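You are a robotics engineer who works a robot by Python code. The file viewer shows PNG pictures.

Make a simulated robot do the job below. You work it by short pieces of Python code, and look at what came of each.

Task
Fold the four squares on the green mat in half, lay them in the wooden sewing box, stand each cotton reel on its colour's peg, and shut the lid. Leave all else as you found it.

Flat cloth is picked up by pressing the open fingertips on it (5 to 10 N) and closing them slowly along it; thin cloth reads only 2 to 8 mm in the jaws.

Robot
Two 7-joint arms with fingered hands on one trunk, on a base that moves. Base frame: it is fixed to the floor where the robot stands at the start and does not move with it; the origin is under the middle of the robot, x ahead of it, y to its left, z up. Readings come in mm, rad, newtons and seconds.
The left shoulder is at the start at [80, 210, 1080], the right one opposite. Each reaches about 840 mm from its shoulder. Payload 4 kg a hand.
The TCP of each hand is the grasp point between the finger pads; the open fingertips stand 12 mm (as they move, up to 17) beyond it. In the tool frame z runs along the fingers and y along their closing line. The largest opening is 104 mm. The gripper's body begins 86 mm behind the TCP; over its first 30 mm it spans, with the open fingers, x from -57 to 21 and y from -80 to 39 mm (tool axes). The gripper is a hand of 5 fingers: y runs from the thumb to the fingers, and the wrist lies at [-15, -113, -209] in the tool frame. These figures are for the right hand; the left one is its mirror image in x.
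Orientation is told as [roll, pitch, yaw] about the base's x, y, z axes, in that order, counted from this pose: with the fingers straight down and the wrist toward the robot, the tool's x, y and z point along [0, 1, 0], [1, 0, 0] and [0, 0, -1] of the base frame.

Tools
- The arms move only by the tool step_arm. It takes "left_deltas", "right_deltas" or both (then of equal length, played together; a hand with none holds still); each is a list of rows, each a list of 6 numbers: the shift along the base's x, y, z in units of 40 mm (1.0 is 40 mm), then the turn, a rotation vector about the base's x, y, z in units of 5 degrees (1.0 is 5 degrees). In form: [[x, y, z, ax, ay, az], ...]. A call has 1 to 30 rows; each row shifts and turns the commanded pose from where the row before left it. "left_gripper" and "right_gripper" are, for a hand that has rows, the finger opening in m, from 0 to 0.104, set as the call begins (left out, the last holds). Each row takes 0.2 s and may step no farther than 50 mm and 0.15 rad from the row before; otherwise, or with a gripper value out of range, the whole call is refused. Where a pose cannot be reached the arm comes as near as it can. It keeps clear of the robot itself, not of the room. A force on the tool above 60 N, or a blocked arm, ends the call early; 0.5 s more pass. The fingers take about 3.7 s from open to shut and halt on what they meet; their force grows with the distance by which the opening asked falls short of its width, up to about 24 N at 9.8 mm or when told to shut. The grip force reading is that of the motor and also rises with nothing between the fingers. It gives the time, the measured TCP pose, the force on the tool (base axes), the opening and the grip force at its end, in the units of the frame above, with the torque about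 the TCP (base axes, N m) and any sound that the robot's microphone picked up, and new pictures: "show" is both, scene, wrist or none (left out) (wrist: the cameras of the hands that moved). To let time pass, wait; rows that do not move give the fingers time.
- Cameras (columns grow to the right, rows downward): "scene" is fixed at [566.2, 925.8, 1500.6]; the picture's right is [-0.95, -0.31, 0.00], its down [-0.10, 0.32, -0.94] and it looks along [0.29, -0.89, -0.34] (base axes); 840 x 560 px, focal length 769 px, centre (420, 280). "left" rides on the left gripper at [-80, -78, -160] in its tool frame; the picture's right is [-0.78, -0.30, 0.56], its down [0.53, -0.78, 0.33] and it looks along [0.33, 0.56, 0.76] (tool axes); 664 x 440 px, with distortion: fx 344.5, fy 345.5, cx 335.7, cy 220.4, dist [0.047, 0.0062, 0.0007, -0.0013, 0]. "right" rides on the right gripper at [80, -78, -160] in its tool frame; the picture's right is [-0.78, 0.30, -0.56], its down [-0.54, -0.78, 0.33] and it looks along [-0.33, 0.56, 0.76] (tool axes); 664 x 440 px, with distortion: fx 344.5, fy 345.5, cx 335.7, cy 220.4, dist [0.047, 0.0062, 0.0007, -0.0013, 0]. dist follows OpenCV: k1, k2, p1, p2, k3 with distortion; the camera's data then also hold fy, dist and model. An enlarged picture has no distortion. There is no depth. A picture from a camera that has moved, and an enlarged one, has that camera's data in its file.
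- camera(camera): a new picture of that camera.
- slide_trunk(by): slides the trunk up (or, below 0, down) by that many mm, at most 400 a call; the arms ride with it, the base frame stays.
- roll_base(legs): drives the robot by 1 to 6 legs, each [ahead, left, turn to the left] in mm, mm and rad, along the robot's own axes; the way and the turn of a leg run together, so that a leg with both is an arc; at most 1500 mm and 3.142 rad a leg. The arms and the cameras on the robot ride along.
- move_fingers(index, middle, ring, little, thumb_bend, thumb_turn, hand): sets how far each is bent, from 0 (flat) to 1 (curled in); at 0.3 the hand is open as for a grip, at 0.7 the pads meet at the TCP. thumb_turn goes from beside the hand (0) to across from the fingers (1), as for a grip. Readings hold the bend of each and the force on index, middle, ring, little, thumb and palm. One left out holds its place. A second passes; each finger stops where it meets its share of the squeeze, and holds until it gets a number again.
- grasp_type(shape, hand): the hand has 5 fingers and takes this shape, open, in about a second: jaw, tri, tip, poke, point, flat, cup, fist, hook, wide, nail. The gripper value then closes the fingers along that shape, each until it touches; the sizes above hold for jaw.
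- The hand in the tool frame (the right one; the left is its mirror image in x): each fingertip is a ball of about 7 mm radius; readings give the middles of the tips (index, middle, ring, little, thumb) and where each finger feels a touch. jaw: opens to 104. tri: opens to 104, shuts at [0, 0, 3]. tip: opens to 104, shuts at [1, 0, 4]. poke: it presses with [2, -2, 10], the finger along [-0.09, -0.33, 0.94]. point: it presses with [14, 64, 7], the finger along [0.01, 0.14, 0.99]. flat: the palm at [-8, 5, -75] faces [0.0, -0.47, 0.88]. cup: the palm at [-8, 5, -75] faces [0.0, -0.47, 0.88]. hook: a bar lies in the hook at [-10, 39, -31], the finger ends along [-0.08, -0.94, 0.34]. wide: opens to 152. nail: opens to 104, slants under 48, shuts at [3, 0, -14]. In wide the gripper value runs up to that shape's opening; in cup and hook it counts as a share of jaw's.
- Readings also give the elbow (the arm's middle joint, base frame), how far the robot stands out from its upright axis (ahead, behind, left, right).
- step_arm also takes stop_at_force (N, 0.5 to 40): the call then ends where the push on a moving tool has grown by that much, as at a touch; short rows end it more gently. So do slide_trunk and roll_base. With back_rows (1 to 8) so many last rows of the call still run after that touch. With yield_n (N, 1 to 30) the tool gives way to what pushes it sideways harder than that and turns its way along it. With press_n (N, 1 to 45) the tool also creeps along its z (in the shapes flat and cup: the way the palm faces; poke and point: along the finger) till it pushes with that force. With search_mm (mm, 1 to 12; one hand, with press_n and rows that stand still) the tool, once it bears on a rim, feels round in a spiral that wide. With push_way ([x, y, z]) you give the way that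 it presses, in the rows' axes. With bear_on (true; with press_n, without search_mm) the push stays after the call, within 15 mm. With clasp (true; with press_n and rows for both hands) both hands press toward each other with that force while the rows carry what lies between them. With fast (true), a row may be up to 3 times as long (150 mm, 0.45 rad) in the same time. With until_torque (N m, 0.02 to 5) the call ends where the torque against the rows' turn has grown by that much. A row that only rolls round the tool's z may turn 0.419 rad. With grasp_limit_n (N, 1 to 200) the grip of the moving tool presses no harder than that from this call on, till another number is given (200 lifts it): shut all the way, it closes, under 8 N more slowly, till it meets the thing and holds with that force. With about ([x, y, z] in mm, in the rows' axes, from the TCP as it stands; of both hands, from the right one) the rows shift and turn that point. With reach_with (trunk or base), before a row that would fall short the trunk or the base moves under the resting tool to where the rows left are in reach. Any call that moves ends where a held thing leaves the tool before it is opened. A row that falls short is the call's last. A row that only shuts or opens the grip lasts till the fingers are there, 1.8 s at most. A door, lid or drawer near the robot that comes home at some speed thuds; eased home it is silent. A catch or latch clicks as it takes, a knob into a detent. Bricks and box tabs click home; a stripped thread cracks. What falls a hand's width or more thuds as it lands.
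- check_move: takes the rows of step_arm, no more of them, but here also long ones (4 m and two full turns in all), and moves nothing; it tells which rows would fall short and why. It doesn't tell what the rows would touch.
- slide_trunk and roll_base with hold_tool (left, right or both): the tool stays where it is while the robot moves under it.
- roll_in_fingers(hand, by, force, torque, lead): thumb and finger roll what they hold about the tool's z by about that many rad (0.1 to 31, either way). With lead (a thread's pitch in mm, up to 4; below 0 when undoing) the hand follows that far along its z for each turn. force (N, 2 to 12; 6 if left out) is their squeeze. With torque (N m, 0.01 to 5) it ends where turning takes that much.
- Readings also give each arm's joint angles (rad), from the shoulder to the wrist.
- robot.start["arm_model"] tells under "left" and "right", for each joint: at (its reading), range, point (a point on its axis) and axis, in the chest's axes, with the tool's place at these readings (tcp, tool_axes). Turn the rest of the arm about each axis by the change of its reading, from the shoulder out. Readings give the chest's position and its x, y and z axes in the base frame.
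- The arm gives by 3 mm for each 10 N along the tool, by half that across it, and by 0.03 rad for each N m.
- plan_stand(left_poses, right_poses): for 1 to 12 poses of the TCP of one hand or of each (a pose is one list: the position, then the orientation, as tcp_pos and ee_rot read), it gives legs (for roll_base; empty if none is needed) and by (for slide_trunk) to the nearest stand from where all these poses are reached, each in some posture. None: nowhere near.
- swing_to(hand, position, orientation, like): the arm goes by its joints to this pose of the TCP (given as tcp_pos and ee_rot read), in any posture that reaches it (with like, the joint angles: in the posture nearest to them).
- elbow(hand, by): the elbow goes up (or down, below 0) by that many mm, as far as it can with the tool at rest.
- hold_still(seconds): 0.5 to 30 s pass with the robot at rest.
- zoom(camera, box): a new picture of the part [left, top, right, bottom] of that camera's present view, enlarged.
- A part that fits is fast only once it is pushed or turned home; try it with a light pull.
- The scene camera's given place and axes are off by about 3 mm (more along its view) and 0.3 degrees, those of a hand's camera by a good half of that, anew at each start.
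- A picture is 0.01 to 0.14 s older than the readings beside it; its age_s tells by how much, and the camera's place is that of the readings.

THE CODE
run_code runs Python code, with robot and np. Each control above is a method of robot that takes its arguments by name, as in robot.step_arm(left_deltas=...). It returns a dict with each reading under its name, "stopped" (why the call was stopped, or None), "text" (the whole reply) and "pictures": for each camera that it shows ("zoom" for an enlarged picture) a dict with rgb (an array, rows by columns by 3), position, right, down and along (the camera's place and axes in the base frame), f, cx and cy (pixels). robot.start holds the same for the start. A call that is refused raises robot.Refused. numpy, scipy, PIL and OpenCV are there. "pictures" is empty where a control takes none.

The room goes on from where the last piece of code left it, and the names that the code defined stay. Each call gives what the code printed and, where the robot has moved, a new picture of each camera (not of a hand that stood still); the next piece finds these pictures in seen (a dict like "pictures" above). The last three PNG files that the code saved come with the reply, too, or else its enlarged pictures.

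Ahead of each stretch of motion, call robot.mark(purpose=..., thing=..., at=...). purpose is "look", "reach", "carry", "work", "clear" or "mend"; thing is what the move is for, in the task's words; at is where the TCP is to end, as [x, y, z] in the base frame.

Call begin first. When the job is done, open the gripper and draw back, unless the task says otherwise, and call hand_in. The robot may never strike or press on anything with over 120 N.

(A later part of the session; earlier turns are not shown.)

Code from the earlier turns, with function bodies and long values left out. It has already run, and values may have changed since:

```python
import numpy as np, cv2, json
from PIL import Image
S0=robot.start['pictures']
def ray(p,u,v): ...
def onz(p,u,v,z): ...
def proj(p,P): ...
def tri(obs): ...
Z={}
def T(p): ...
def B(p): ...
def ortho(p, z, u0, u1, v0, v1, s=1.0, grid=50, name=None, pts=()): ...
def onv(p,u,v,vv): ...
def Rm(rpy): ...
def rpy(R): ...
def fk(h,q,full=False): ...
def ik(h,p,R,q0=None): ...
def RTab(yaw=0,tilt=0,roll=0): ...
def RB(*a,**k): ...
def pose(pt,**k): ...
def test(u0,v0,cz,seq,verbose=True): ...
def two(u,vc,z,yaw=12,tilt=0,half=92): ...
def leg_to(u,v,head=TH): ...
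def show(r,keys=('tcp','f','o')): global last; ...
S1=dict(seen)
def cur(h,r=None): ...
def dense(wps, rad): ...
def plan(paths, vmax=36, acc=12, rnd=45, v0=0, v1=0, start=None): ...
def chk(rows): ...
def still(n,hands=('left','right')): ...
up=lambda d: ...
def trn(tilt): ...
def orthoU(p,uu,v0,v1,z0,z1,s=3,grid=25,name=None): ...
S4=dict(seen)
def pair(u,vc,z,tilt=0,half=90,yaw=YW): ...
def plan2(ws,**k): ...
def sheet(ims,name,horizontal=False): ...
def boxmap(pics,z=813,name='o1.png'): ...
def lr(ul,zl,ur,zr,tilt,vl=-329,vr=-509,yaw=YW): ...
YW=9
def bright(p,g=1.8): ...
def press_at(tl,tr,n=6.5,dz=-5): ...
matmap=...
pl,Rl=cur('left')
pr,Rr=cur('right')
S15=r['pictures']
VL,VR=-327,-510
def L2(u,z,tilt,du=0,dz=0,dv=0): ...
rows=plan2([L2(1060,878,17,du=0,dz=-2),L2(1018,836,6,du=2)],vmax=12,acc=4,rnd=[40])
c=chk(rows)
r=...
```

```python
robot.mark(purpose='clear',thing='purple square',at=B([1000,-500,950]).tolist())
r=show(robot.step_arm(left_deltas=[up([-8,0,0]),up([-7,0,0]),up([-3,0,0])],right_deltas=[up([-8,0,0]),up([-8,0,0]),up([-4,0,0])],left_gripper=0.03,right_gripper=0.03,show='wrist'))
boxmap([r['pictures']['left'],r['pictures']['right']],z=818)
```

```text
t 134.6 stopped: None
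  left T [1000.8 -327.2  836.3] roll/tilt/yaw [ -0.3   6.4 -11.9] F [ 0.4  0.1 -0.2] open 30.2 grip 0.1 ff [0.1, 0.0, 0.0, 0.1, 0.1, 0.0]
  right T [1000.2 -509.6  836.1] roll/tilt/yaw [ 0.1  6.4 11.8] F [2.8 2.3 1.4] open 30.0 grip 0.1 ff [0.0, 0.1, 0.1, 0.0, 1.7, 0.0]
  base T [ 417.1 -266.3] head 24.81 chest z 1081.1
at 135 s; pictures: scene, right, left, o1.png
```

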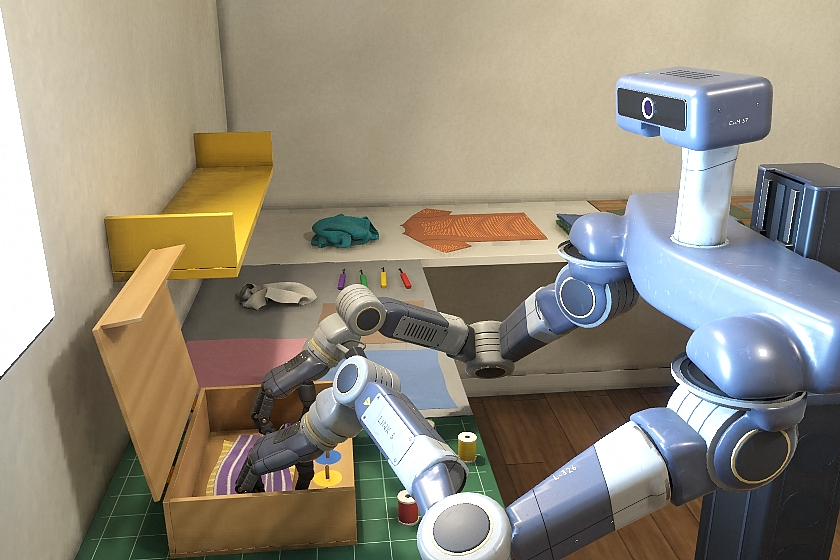

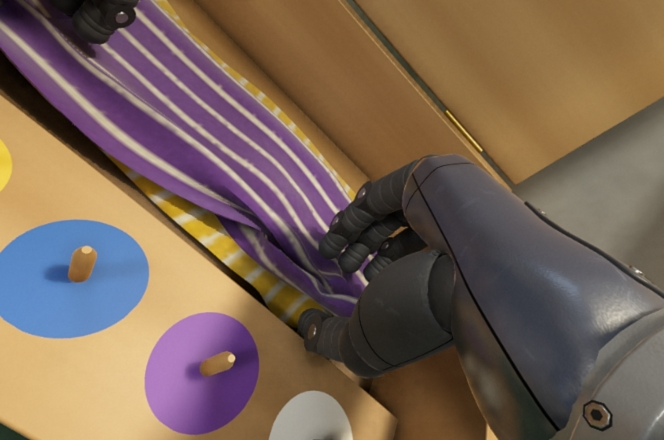

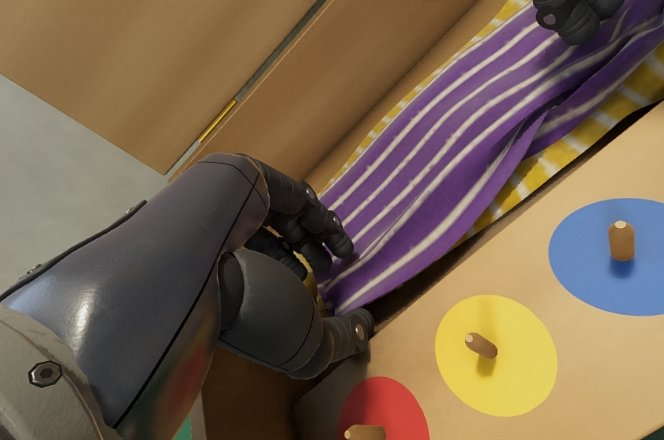

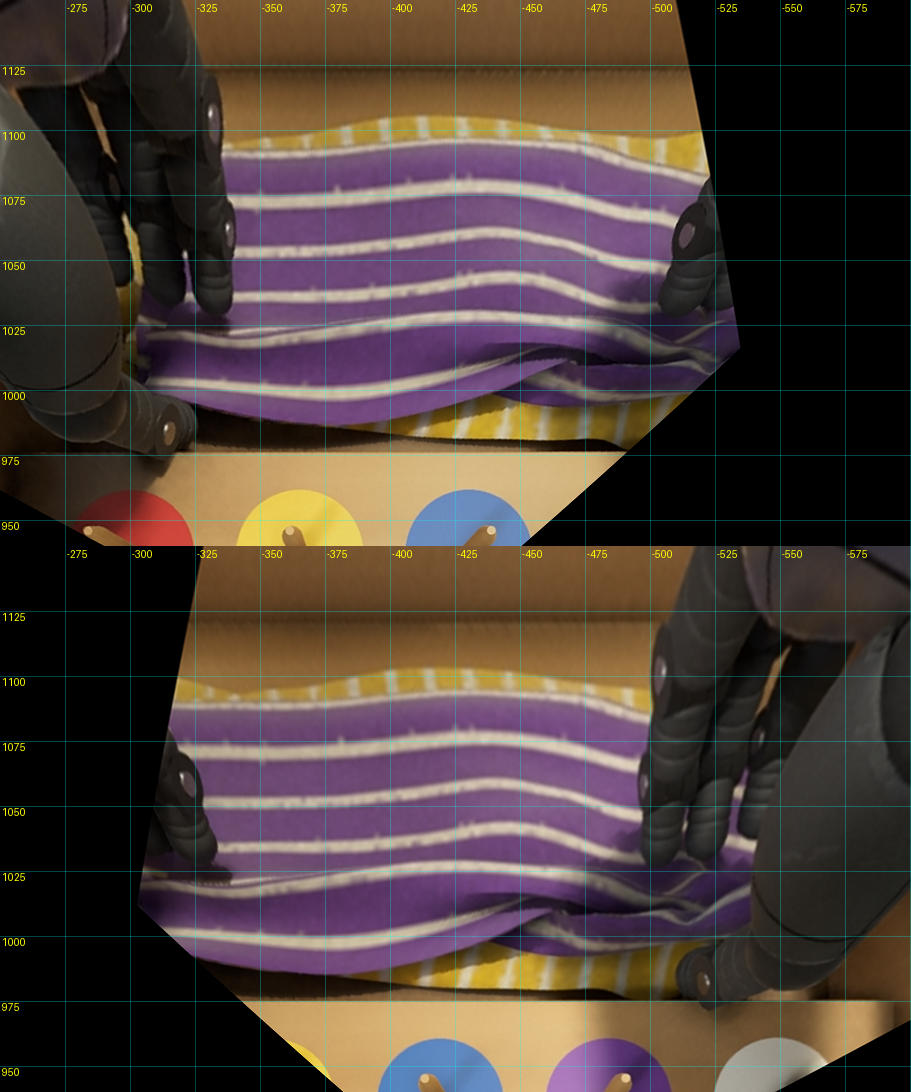

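```python
rows=plan2([L2(1003,880,6),L2(1000,960,4,dv=12)],vmax=28,acc=7,rnd=[20])
r=show(robot.step_arm(**rows,show='wrist')); S16=r['pictures']
boxmap([S16['left'],S16['right']],z=820)
Z['a']=robot.zoom(camera='scene',box=[170,380,350,500])['pictures']['zoom']; Image.fromarray(Z['a']['rgb']).save('z.png')
```

```text
t 136.9 stopped: None
  left T [ 999.9 -314.9  960.7] roll/tilt/yaw [  0.1   4.1 -11.9] F [ 0.6 -0.6 -1.8] open 30.2 grip 0.0 ff [0.1, 0.1, 0.0, 0.1, 0.0, 0.1]
  right T [ 999.7 -497.6  959. ] roll/tilt/yaw [ 0.1  3.9 12.1] F [-0.6  0.7 -1.5] open 30.5 grip 0.1 ff [0.1, 0.0, 0.1, 0.1, 0.0, 0.0]
  base T [ 417.  -266.3] head 24.81 chest z 1081.5
at 137 s; pictures: scene, right, left, o1.png, z.png
```

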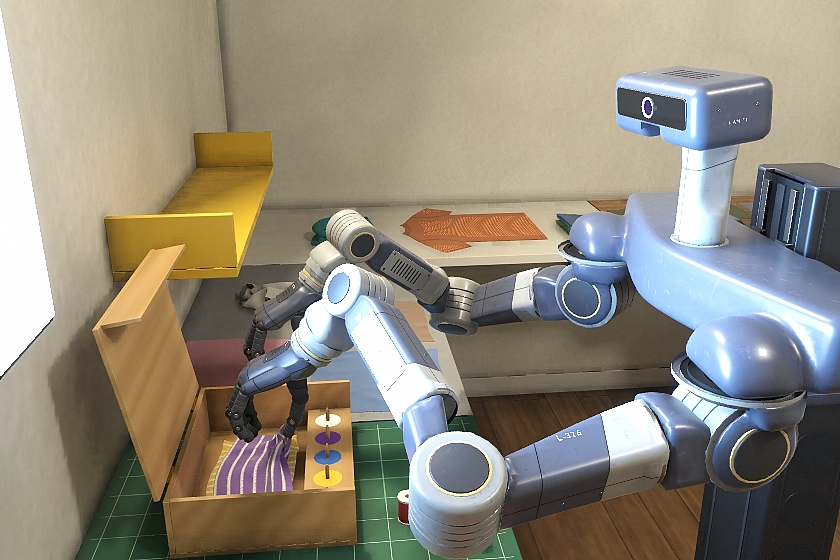

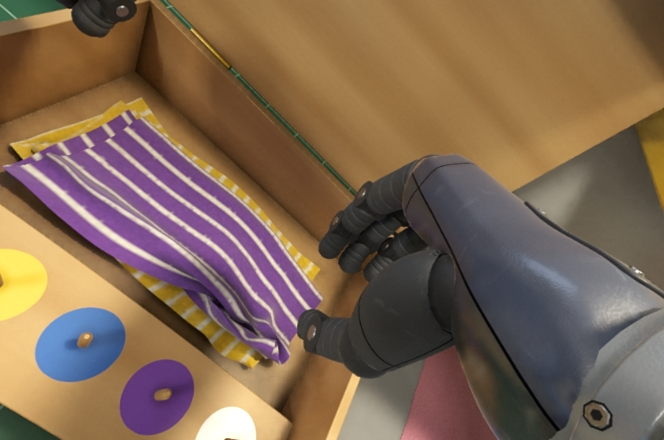

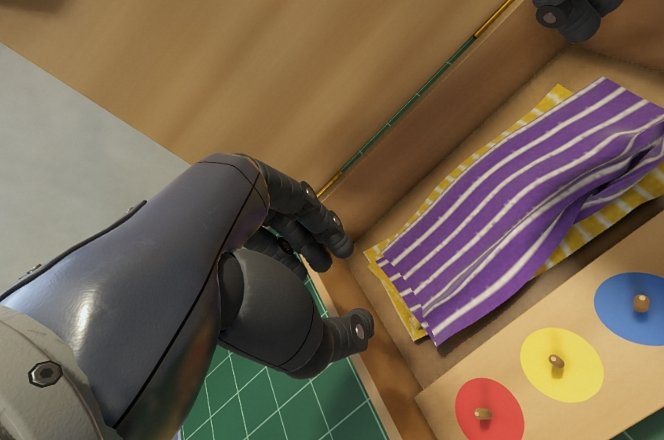

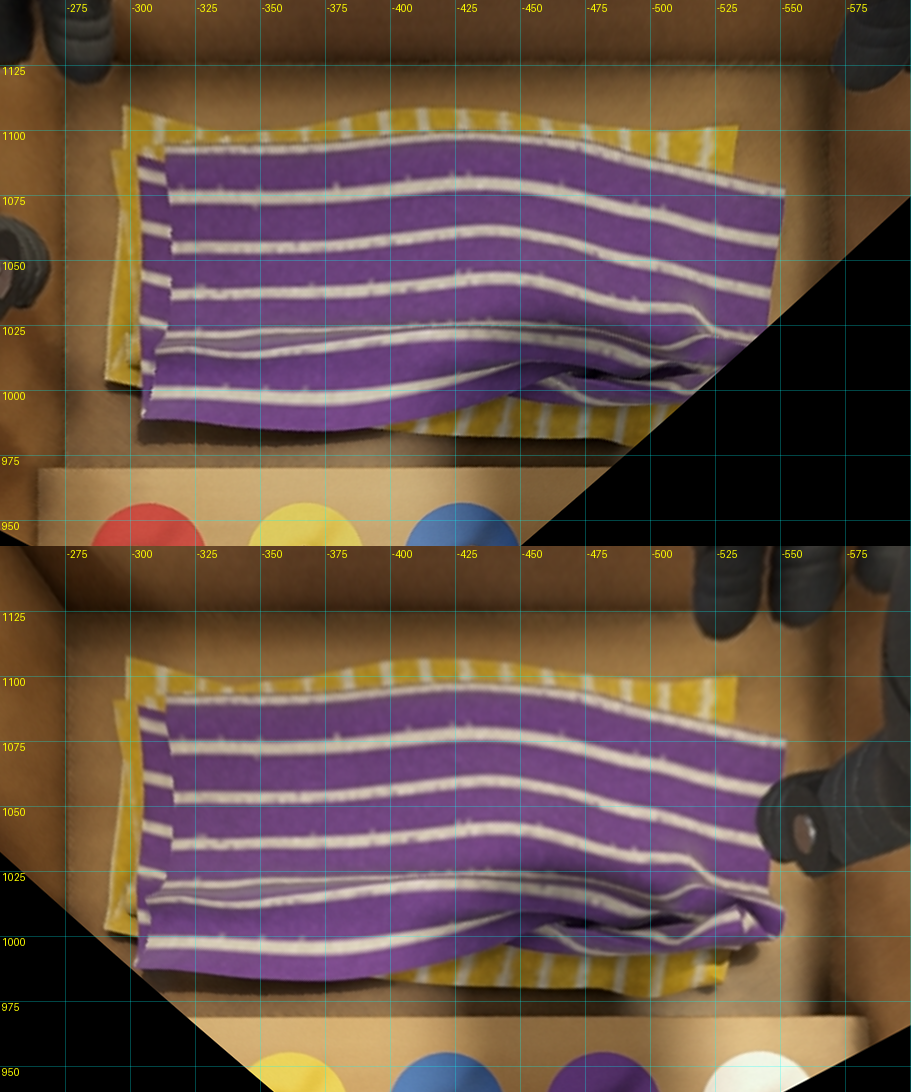

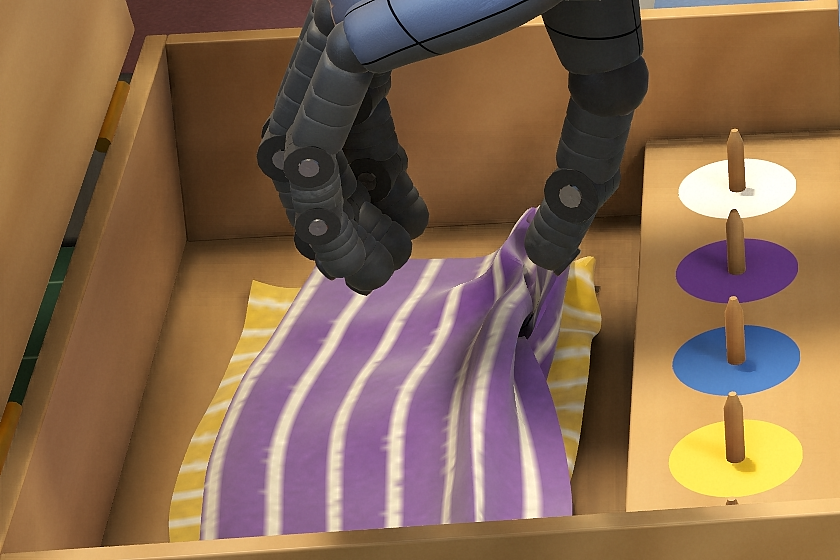

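```python
Z['r']=robot.zoom(camera='right',box=[170,260,320,380])['pictures']['zoom']
Z['l']=robot.zoom(camera='left',box=[540,100,664,230])['pictures']['zoom']
Z['s']=robot.zoom(camera='scene',box=[245,415,305,475])['pictures']['zoom']
for k in 'rls': Image.fromarray(bright(Z[k],1.4)['rgb']).save(k+'.png')
```

```text
at 137 s; pictures: r.png, l.png, s.png
```

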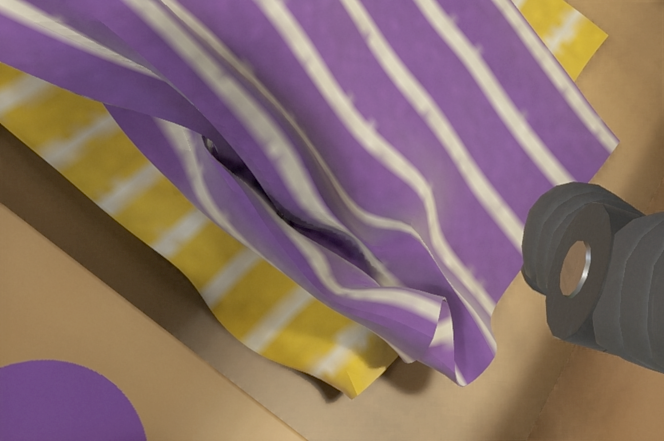

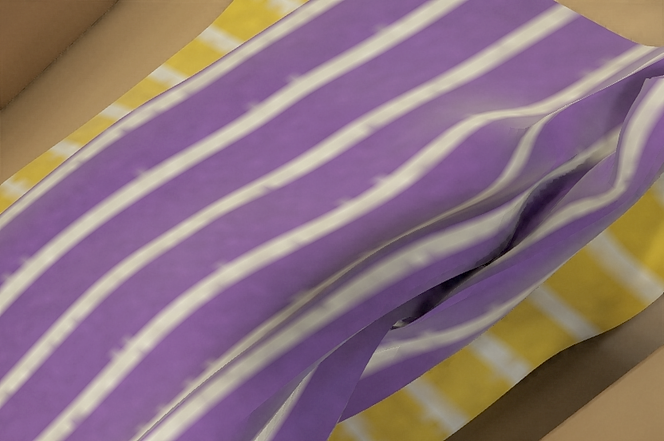

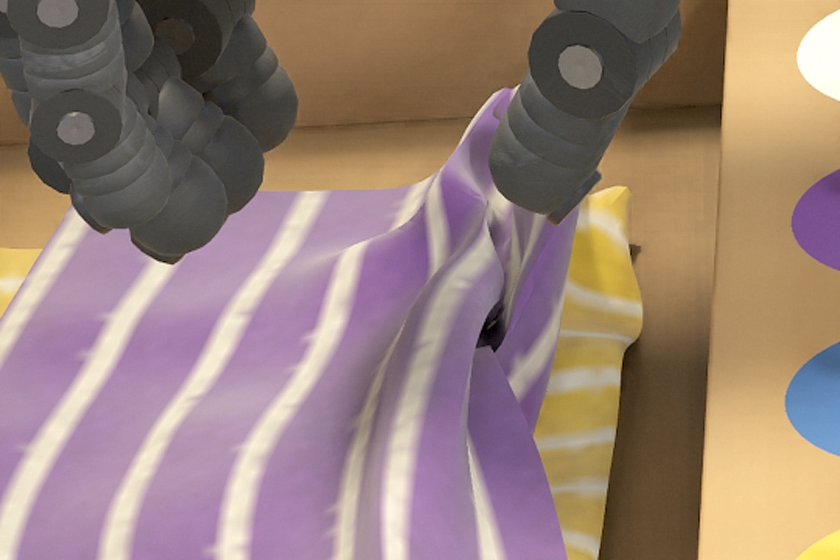

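```python
Rs=RTab(yaw=12,tilt=0)
rows=plan({'right':[([1050,-511,875],Rs),([1048,-512,841],Rs),([990,-512,838],Rs),([990,-512,880],Rs),([1000,-497,955],RTab(yaw=12,tilt=3))]},vmax=22,acc=7,rnd=[20,10,6,15])
c=chk(rows); print(plan.pts['right'].round(0))
robot.mark(purpose='mend',thing='purple square',at=B([990,-512,838]).tolist())
r=show(robot.step_arm(**rows,right_gripper=0.012,show='wrist'))
S16={'left':robot.camera(camera='left')['pictures']['left'],'right':r['pictures']['right']}
boxmap([S16['left'],S16['right']],z=820)
Z['a']=robot.zoom(camera='scene',box=[190,400,330,495])['pictures']['zoom']; Image.fromarray(Z['a']['rgb']).save('z.png')
```

```text
check: 17 rows: every row is in reach
right fingertips at the last pose, as now bent (base frame): [[1130.0, -24.0, 954.0], [1140.0, -37.0, 953.0], [1150.0, -50.0, 957.0], [1161.0, -62.0, 969.0], [1097.0, -55.0, 952.0]]
[[1000. -498.  959.]
 [1002. -498.  955.]
 [1008. -500.  945.]
 [1017. -502.  930.]
 [1028. -505.  912.]
 [1039. -508.  893.]
 [1047. -511.  874.]
 [1049. -512.  853.]
 [1036. -512.  840.]
 [1014. -512.  839.]
 [ 993. -512.  839.]
 [ 990. -512.  859.]
 [ 990. -511.  880.]
 [ 993. -508.  901.]
 [ 996. -504.  921.]
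 [ 998. -500.  939.]
 [ 999. -498.  950.]
 [1000. -497.  955.]]
t 140.6 stopped: None
  left T [ 999.9 -314.7  960.2] roll/tilt/yaw [  0.1   4.1 -11.9] F [ 0.6  0.4 -0.6] open 30.2 grip 0.1 ff [0.1, 0.0, 0.0, 0.0, 0.0, 0.0]
  right T [ 999.9 -497.1  955.3] roll/tilt/yaw [-0.   2.8 12.1] F [ 1.3  1.7 -1.5] open 11.5 grip 0.0 ff [0.1, 0.0, 0.0, 0.0, 0.0, 0.1]
  base T [ 417.  -266.3] head 24.81 chest z 1081.2
at 141 s; pictures: scene, right, o1.png, z.png
```

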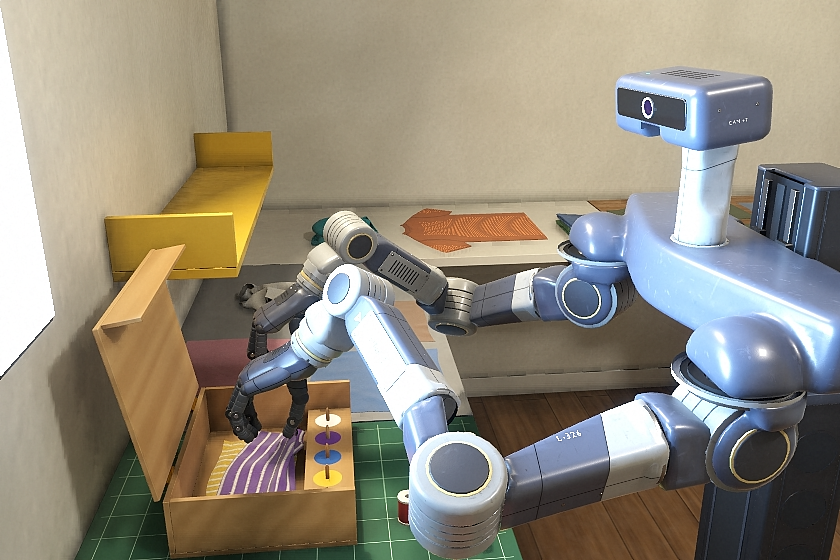

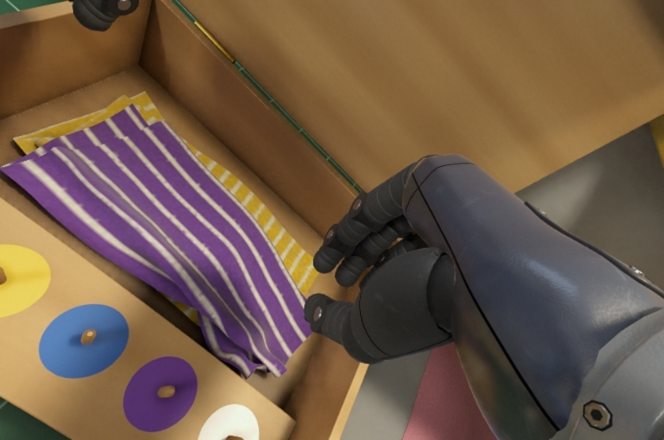

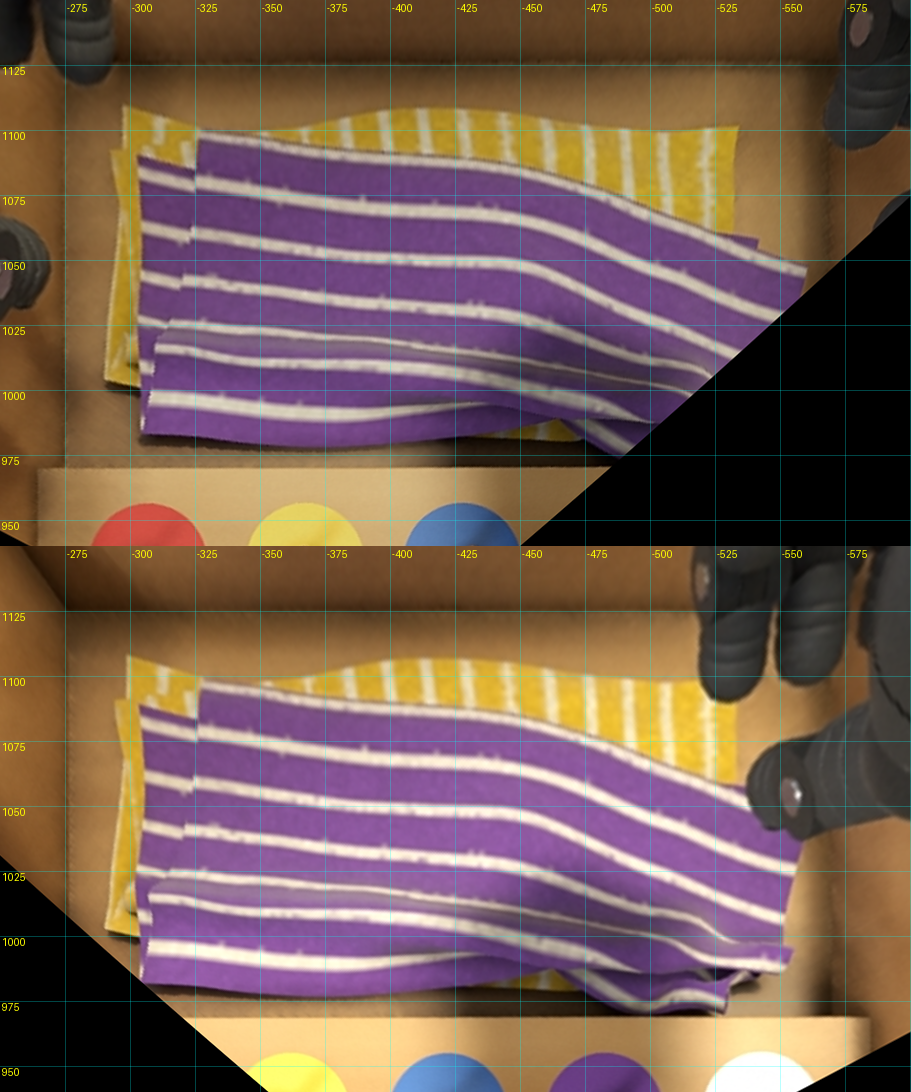

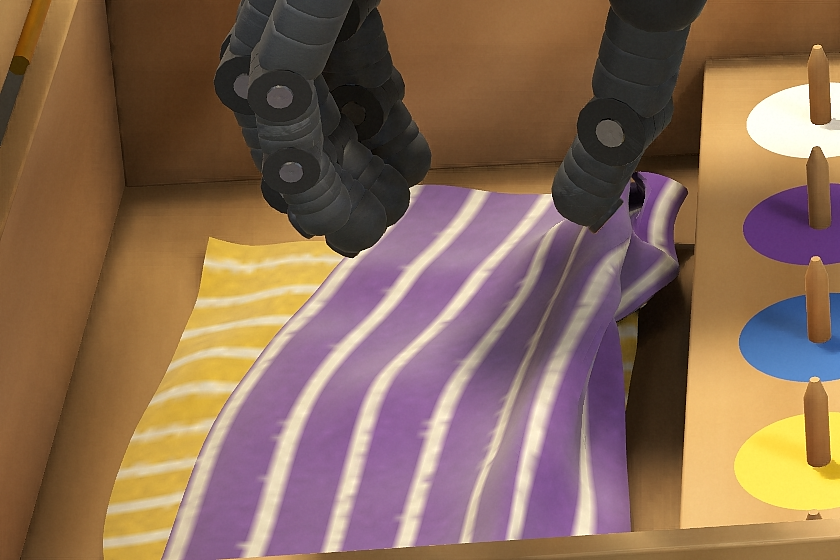

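```python
robot.mark(purpose='reach',thing='red square',at=B([822,74,812]).tolist())
lg=leg_to(417,10); print(lg)
r=show(robot.roll_base(legs=[lg])); print(T(r['left_elbow']),T(r['right_elbow']))
S17={h:robot.camera(camera=h)['pictures'][h] for h in ('left','right')}
sheet([ortho(p,803,670,1260,10,330,s=1.7,grid=25) for p in (S17['left'],S17['right'],S4['left'])],'o1.png',True)
sheet([ortho(p,803,670,1260,10,330,s=1.7,grid=25) for p in (S0['left'],S1['left'],S15['left'])],'o2.png',True)
```

```text
[1.262991200781631, 276.2762271471845, -0.008884991765377881]
t 142.7 stopped: None
  left T [999.2 -38.5 960.5] roll/tilt/yaw [  0.2   4.1 -12.4] F [-0.6  0.4 -0.4] open 30.2 grip 0.1 ff [0.0, 0.0, 0.0, 0.1, 0.1, 0.0]
  right T [ 998.3 -221.   955.3] roll/tilt/yaw [ 0.1  2.8 11.7] F [ 1.3  1.  -0.4] open 11.5 grip 0.0 ff [0.1, 0.1, 0.0, 0.0, 0.0, 0.1]
  base T [416.7  19.4] head 24.52 chest z 1081.3
[ 795.13  276.27 1059.  ] [ 687.26 -402.48  977.  ]
at 143 s; pictures: scene, right, left, o1.png, o2.png
```

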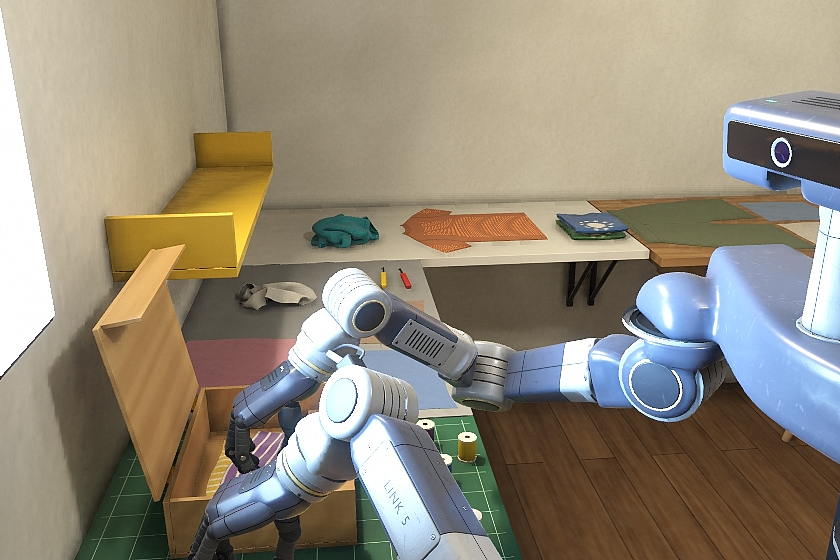

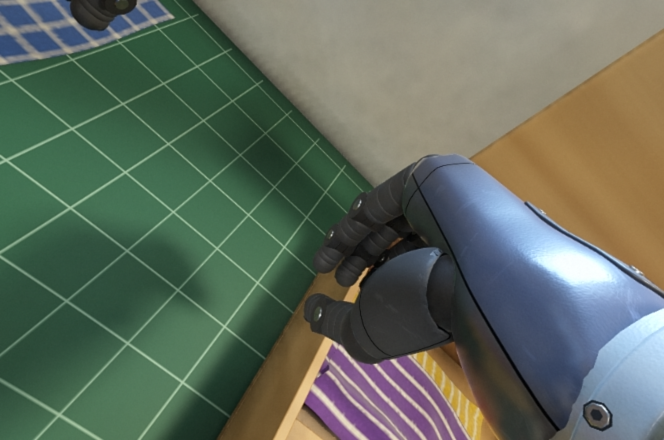

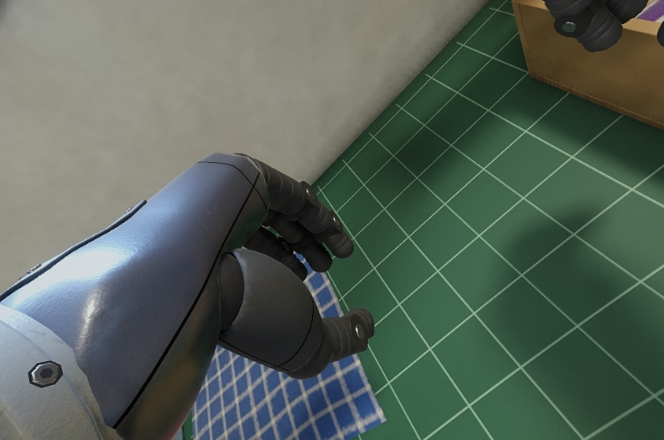

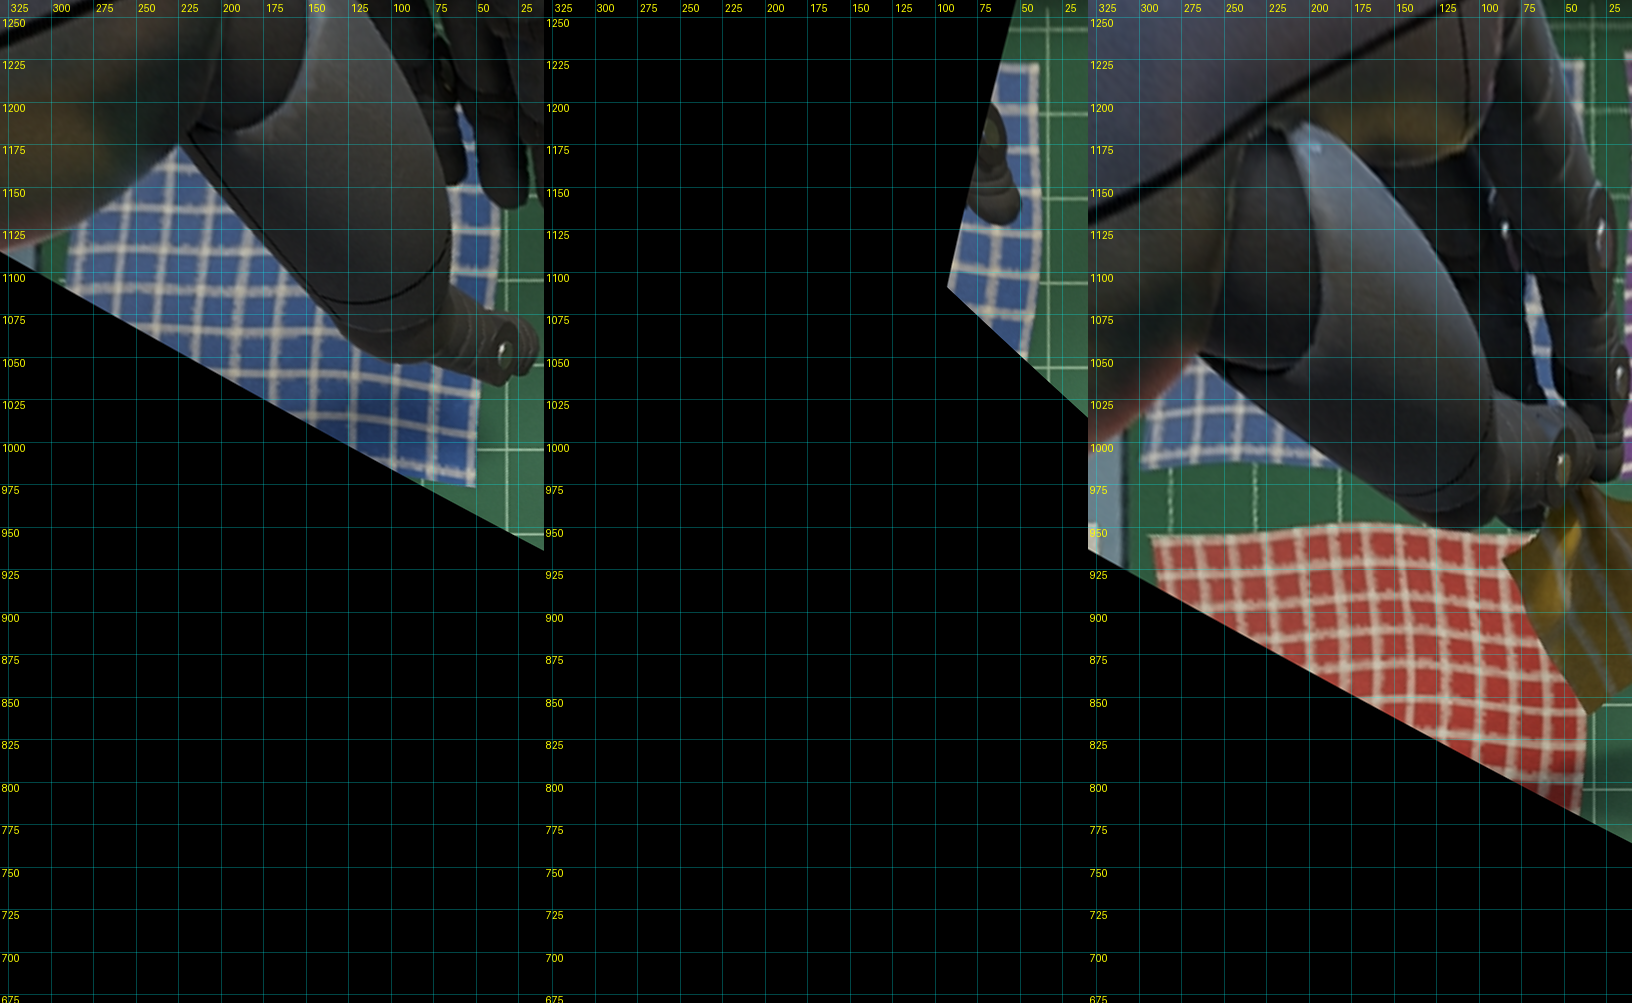

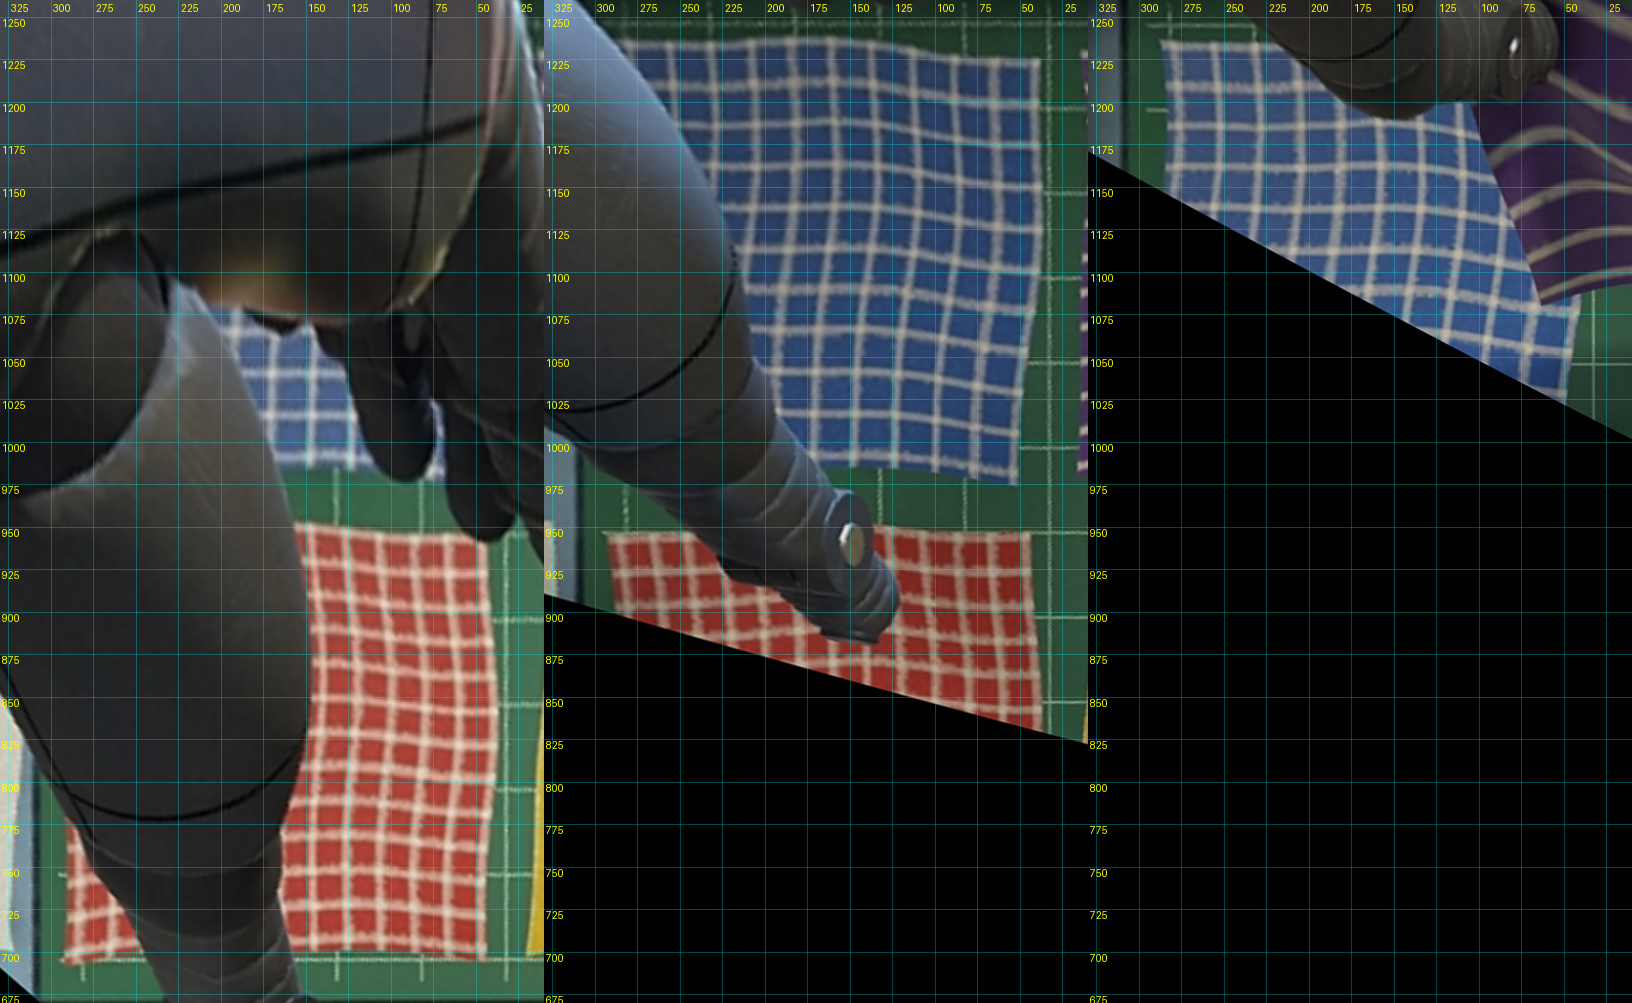

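```python
gl,gr=np.array([823.5,254.]),np.array([823,71.])
RL0,RR0=RTab(yaw=-YW,tilt=0.5),RTab(yaw=YW,tilt=0.6)
rows=plan({'left':[([828,250,915],RL0),([*gl,822],RL0)],'right':[([828,67,915],RR0),([*gr,822],RR0)]},vmax=38,acc=9,rnd=60)
c=chk(rows)
if 'every row is in reach' in c['text']:
    r=show(robot.step_arm(**rows,left_gripper=0.068,right_gripper=0.068,show='wrist')); print(T(r['left_elbow']),T(r['right_elbow']))
    S18=r['pictures']; matmap(S18,670,980,10,330)
```

```text
check: 15 rows: every row is in reach
left fingertips at the last pose, as now bent (base frame): [[668.0, 572.0, 818.0], [664.0, 589.0, 818.0], [659.0, 605.0, 822.0], [658.0, 620.0, 834.0], [623.0, 566.0, 818.0]]
right fingertips at the last pose, as now bent (base frame): [[728.0, 418.0, 819.0], [737.0, 404.0, 819.0], [746.0, 390.0, 823.0], [757.0, 378.0, 835.0], [708.0, 398.0, 820.0]]
t 146.9 stopped: None
  left T [823.5 255.9 821.3] roll/tilt/yaw [-0.4  0.6 -9.1] F [ 0.5 -0.  -0.2] open 66.6 grip 0.0 ff [0.0, 0.0, 0.1, 0.1, 0.0, 0.0]
  right T [823.3  73.4 823.2] roll/tilt/yaw [-0.   0.5  8.9] F [-1.4  1.1 -1. ] open 69.4 grip 0.0 ff [0.0, 0.1, 0.0, 0.0, 0.1, 0.0]
  base T [416.7  20. ] head 24.52 chest z 1080.9
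[505.48 470.69 904.  ] [ 776.51 -248.57  979.  ]
at 147 s; pictures: scene, right, left, o1.png
```

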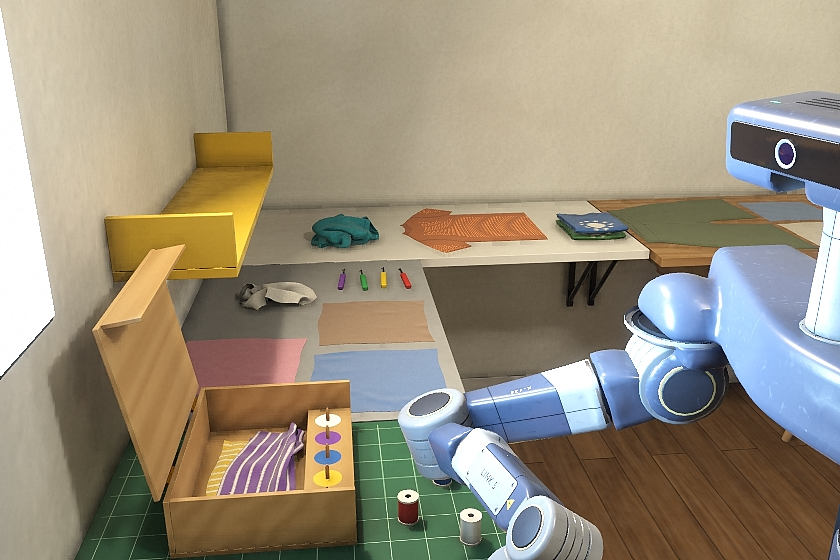

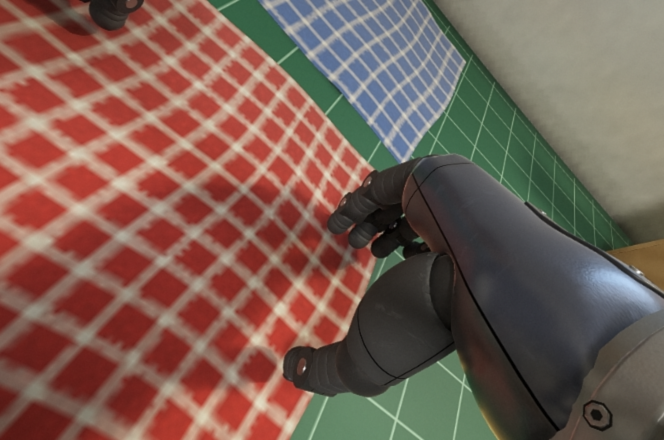

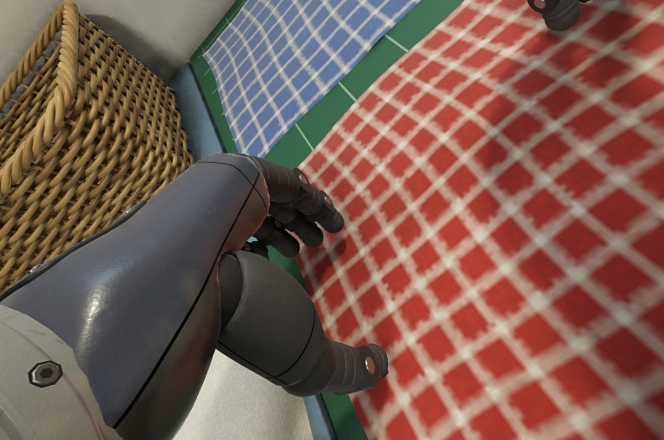

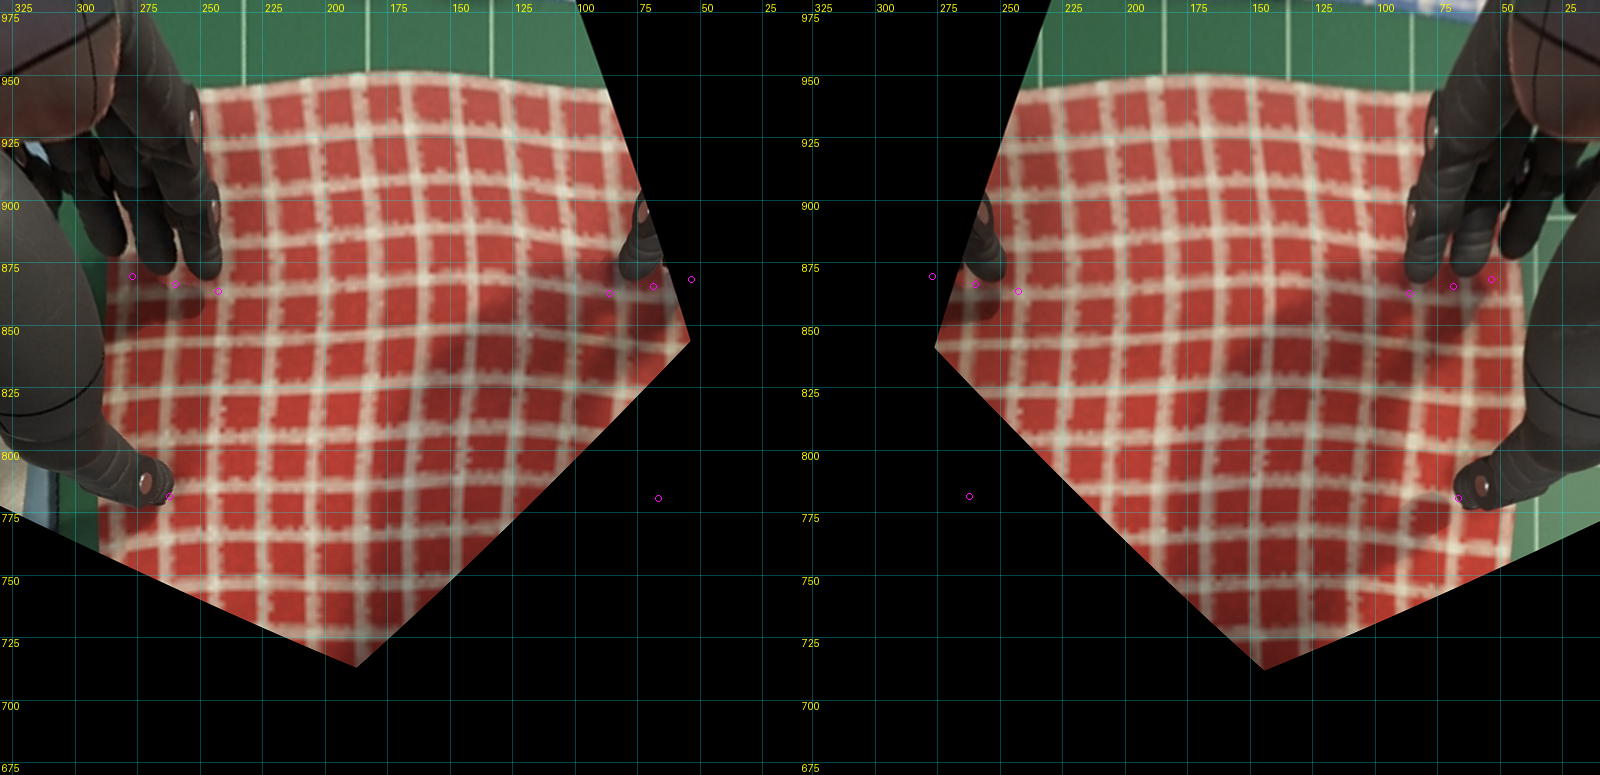

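```python
robot.mark(purpose='work',thing='red square (fold in half)',at=B([*gr,812]).tolist())
gl,gr=np.array([824,255.]),np.array([823.5,72.])
r=press_at(gl,gr,n=6.5); print(r['left_fingertips'],r['right_fingertips'])
r=show(robot.step_arm(**still(10),press_n=6.5,left_gripper=0.0,right_gripper=0.0,grasp_limit_n=18,show='wrist'))
print(r['left_fingertips'],r['right_fingertips'])
S19=r['pictures']; matmap(S19,670,980,10,330)
def pinchzoom():
    a=robot.zoom(camera='left',box=[280,210,440,340])['pictures']['zoom'];b=robot.zoom(camera='right',box=[240,210,400,340])['pictures']['zoom']
    sheet([Image.fromarray(bright(a,1.5)['rgb']),Image.fromarray(bright(b,1.5)['rgb'])],'z.png',True)
pinchzoom()
```

```text
t 148.3 stopped: None
  left T [824.1 254.4 811.8] roll/tilt/yaw [-0.3  0.6 -9.1] F [1.3 0.1 7.3] open 66.6 grip 0.0 ff [0.0, 0.0, 0.0, 0.1, 0.0, 0.1]
  right T [823.3  71.6 812.1] roll/tilt/yaw [0.  0.7 8.9] F [-1.6  0.9  7.3] open 69.2 grip 0.1 ff [0.0, 0.0, 0.0, 0.0, 0.1, 0.0]
  base T [416.7  20. ] head 24.52 chest z 1081.1
[[-6.6, 41.6, 4.0], [10.8, 41.6, 4.0], [28.2, 41.9, 0.0], [43.2, 43.1, -11.8], [-0.6, -42.4, 3.4]] [[6.6, 40.6, 3.8], [-11.2, 40.7, 4.6], [-26.6, 41.1, 0.7], [-41.9, 42.5, -13.1], [0.0, -41.6, 2.6]]
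t 152.4 stopped: None
  left T [825.3 255.8 810.3] roll/tilt/yaw [-0.1  0.9 -8.9] F [2.7 0.3 2.7] open 0.0 grip 18.2 ff [0.0, 0.0, 0.0, 0.1, 0.0, 0.0]
  right T [824.5  72.6 810.8] roll/tilt/yaw [0.  0.8 8.8] F [ 1.7 -0.6  4.7] open 1.7 grip 17.7 ff [0.0, 0.0, 0.0, 0.1, 0.0, 0.0]
  base T [416.7  20. ] head 24.52 chest z 1080.9
[[-10.2, -2.6, 1.5], [10.9, 5.6, 2.0], [28.3, 0.5, 1.4], [43.5, 3.6, -12.0], [1.7, 1.1, -2.4]] [[4.0, 0.3, 2.4], [-11.2, 7.6, 1.3], [-27.5, 0.2, -0.3], [-43.4, 1.8, -12.1], [-5.5, -3.3, -0.6]]
at 153 s; pictures: scene, right, left, o1.png, z.png
```

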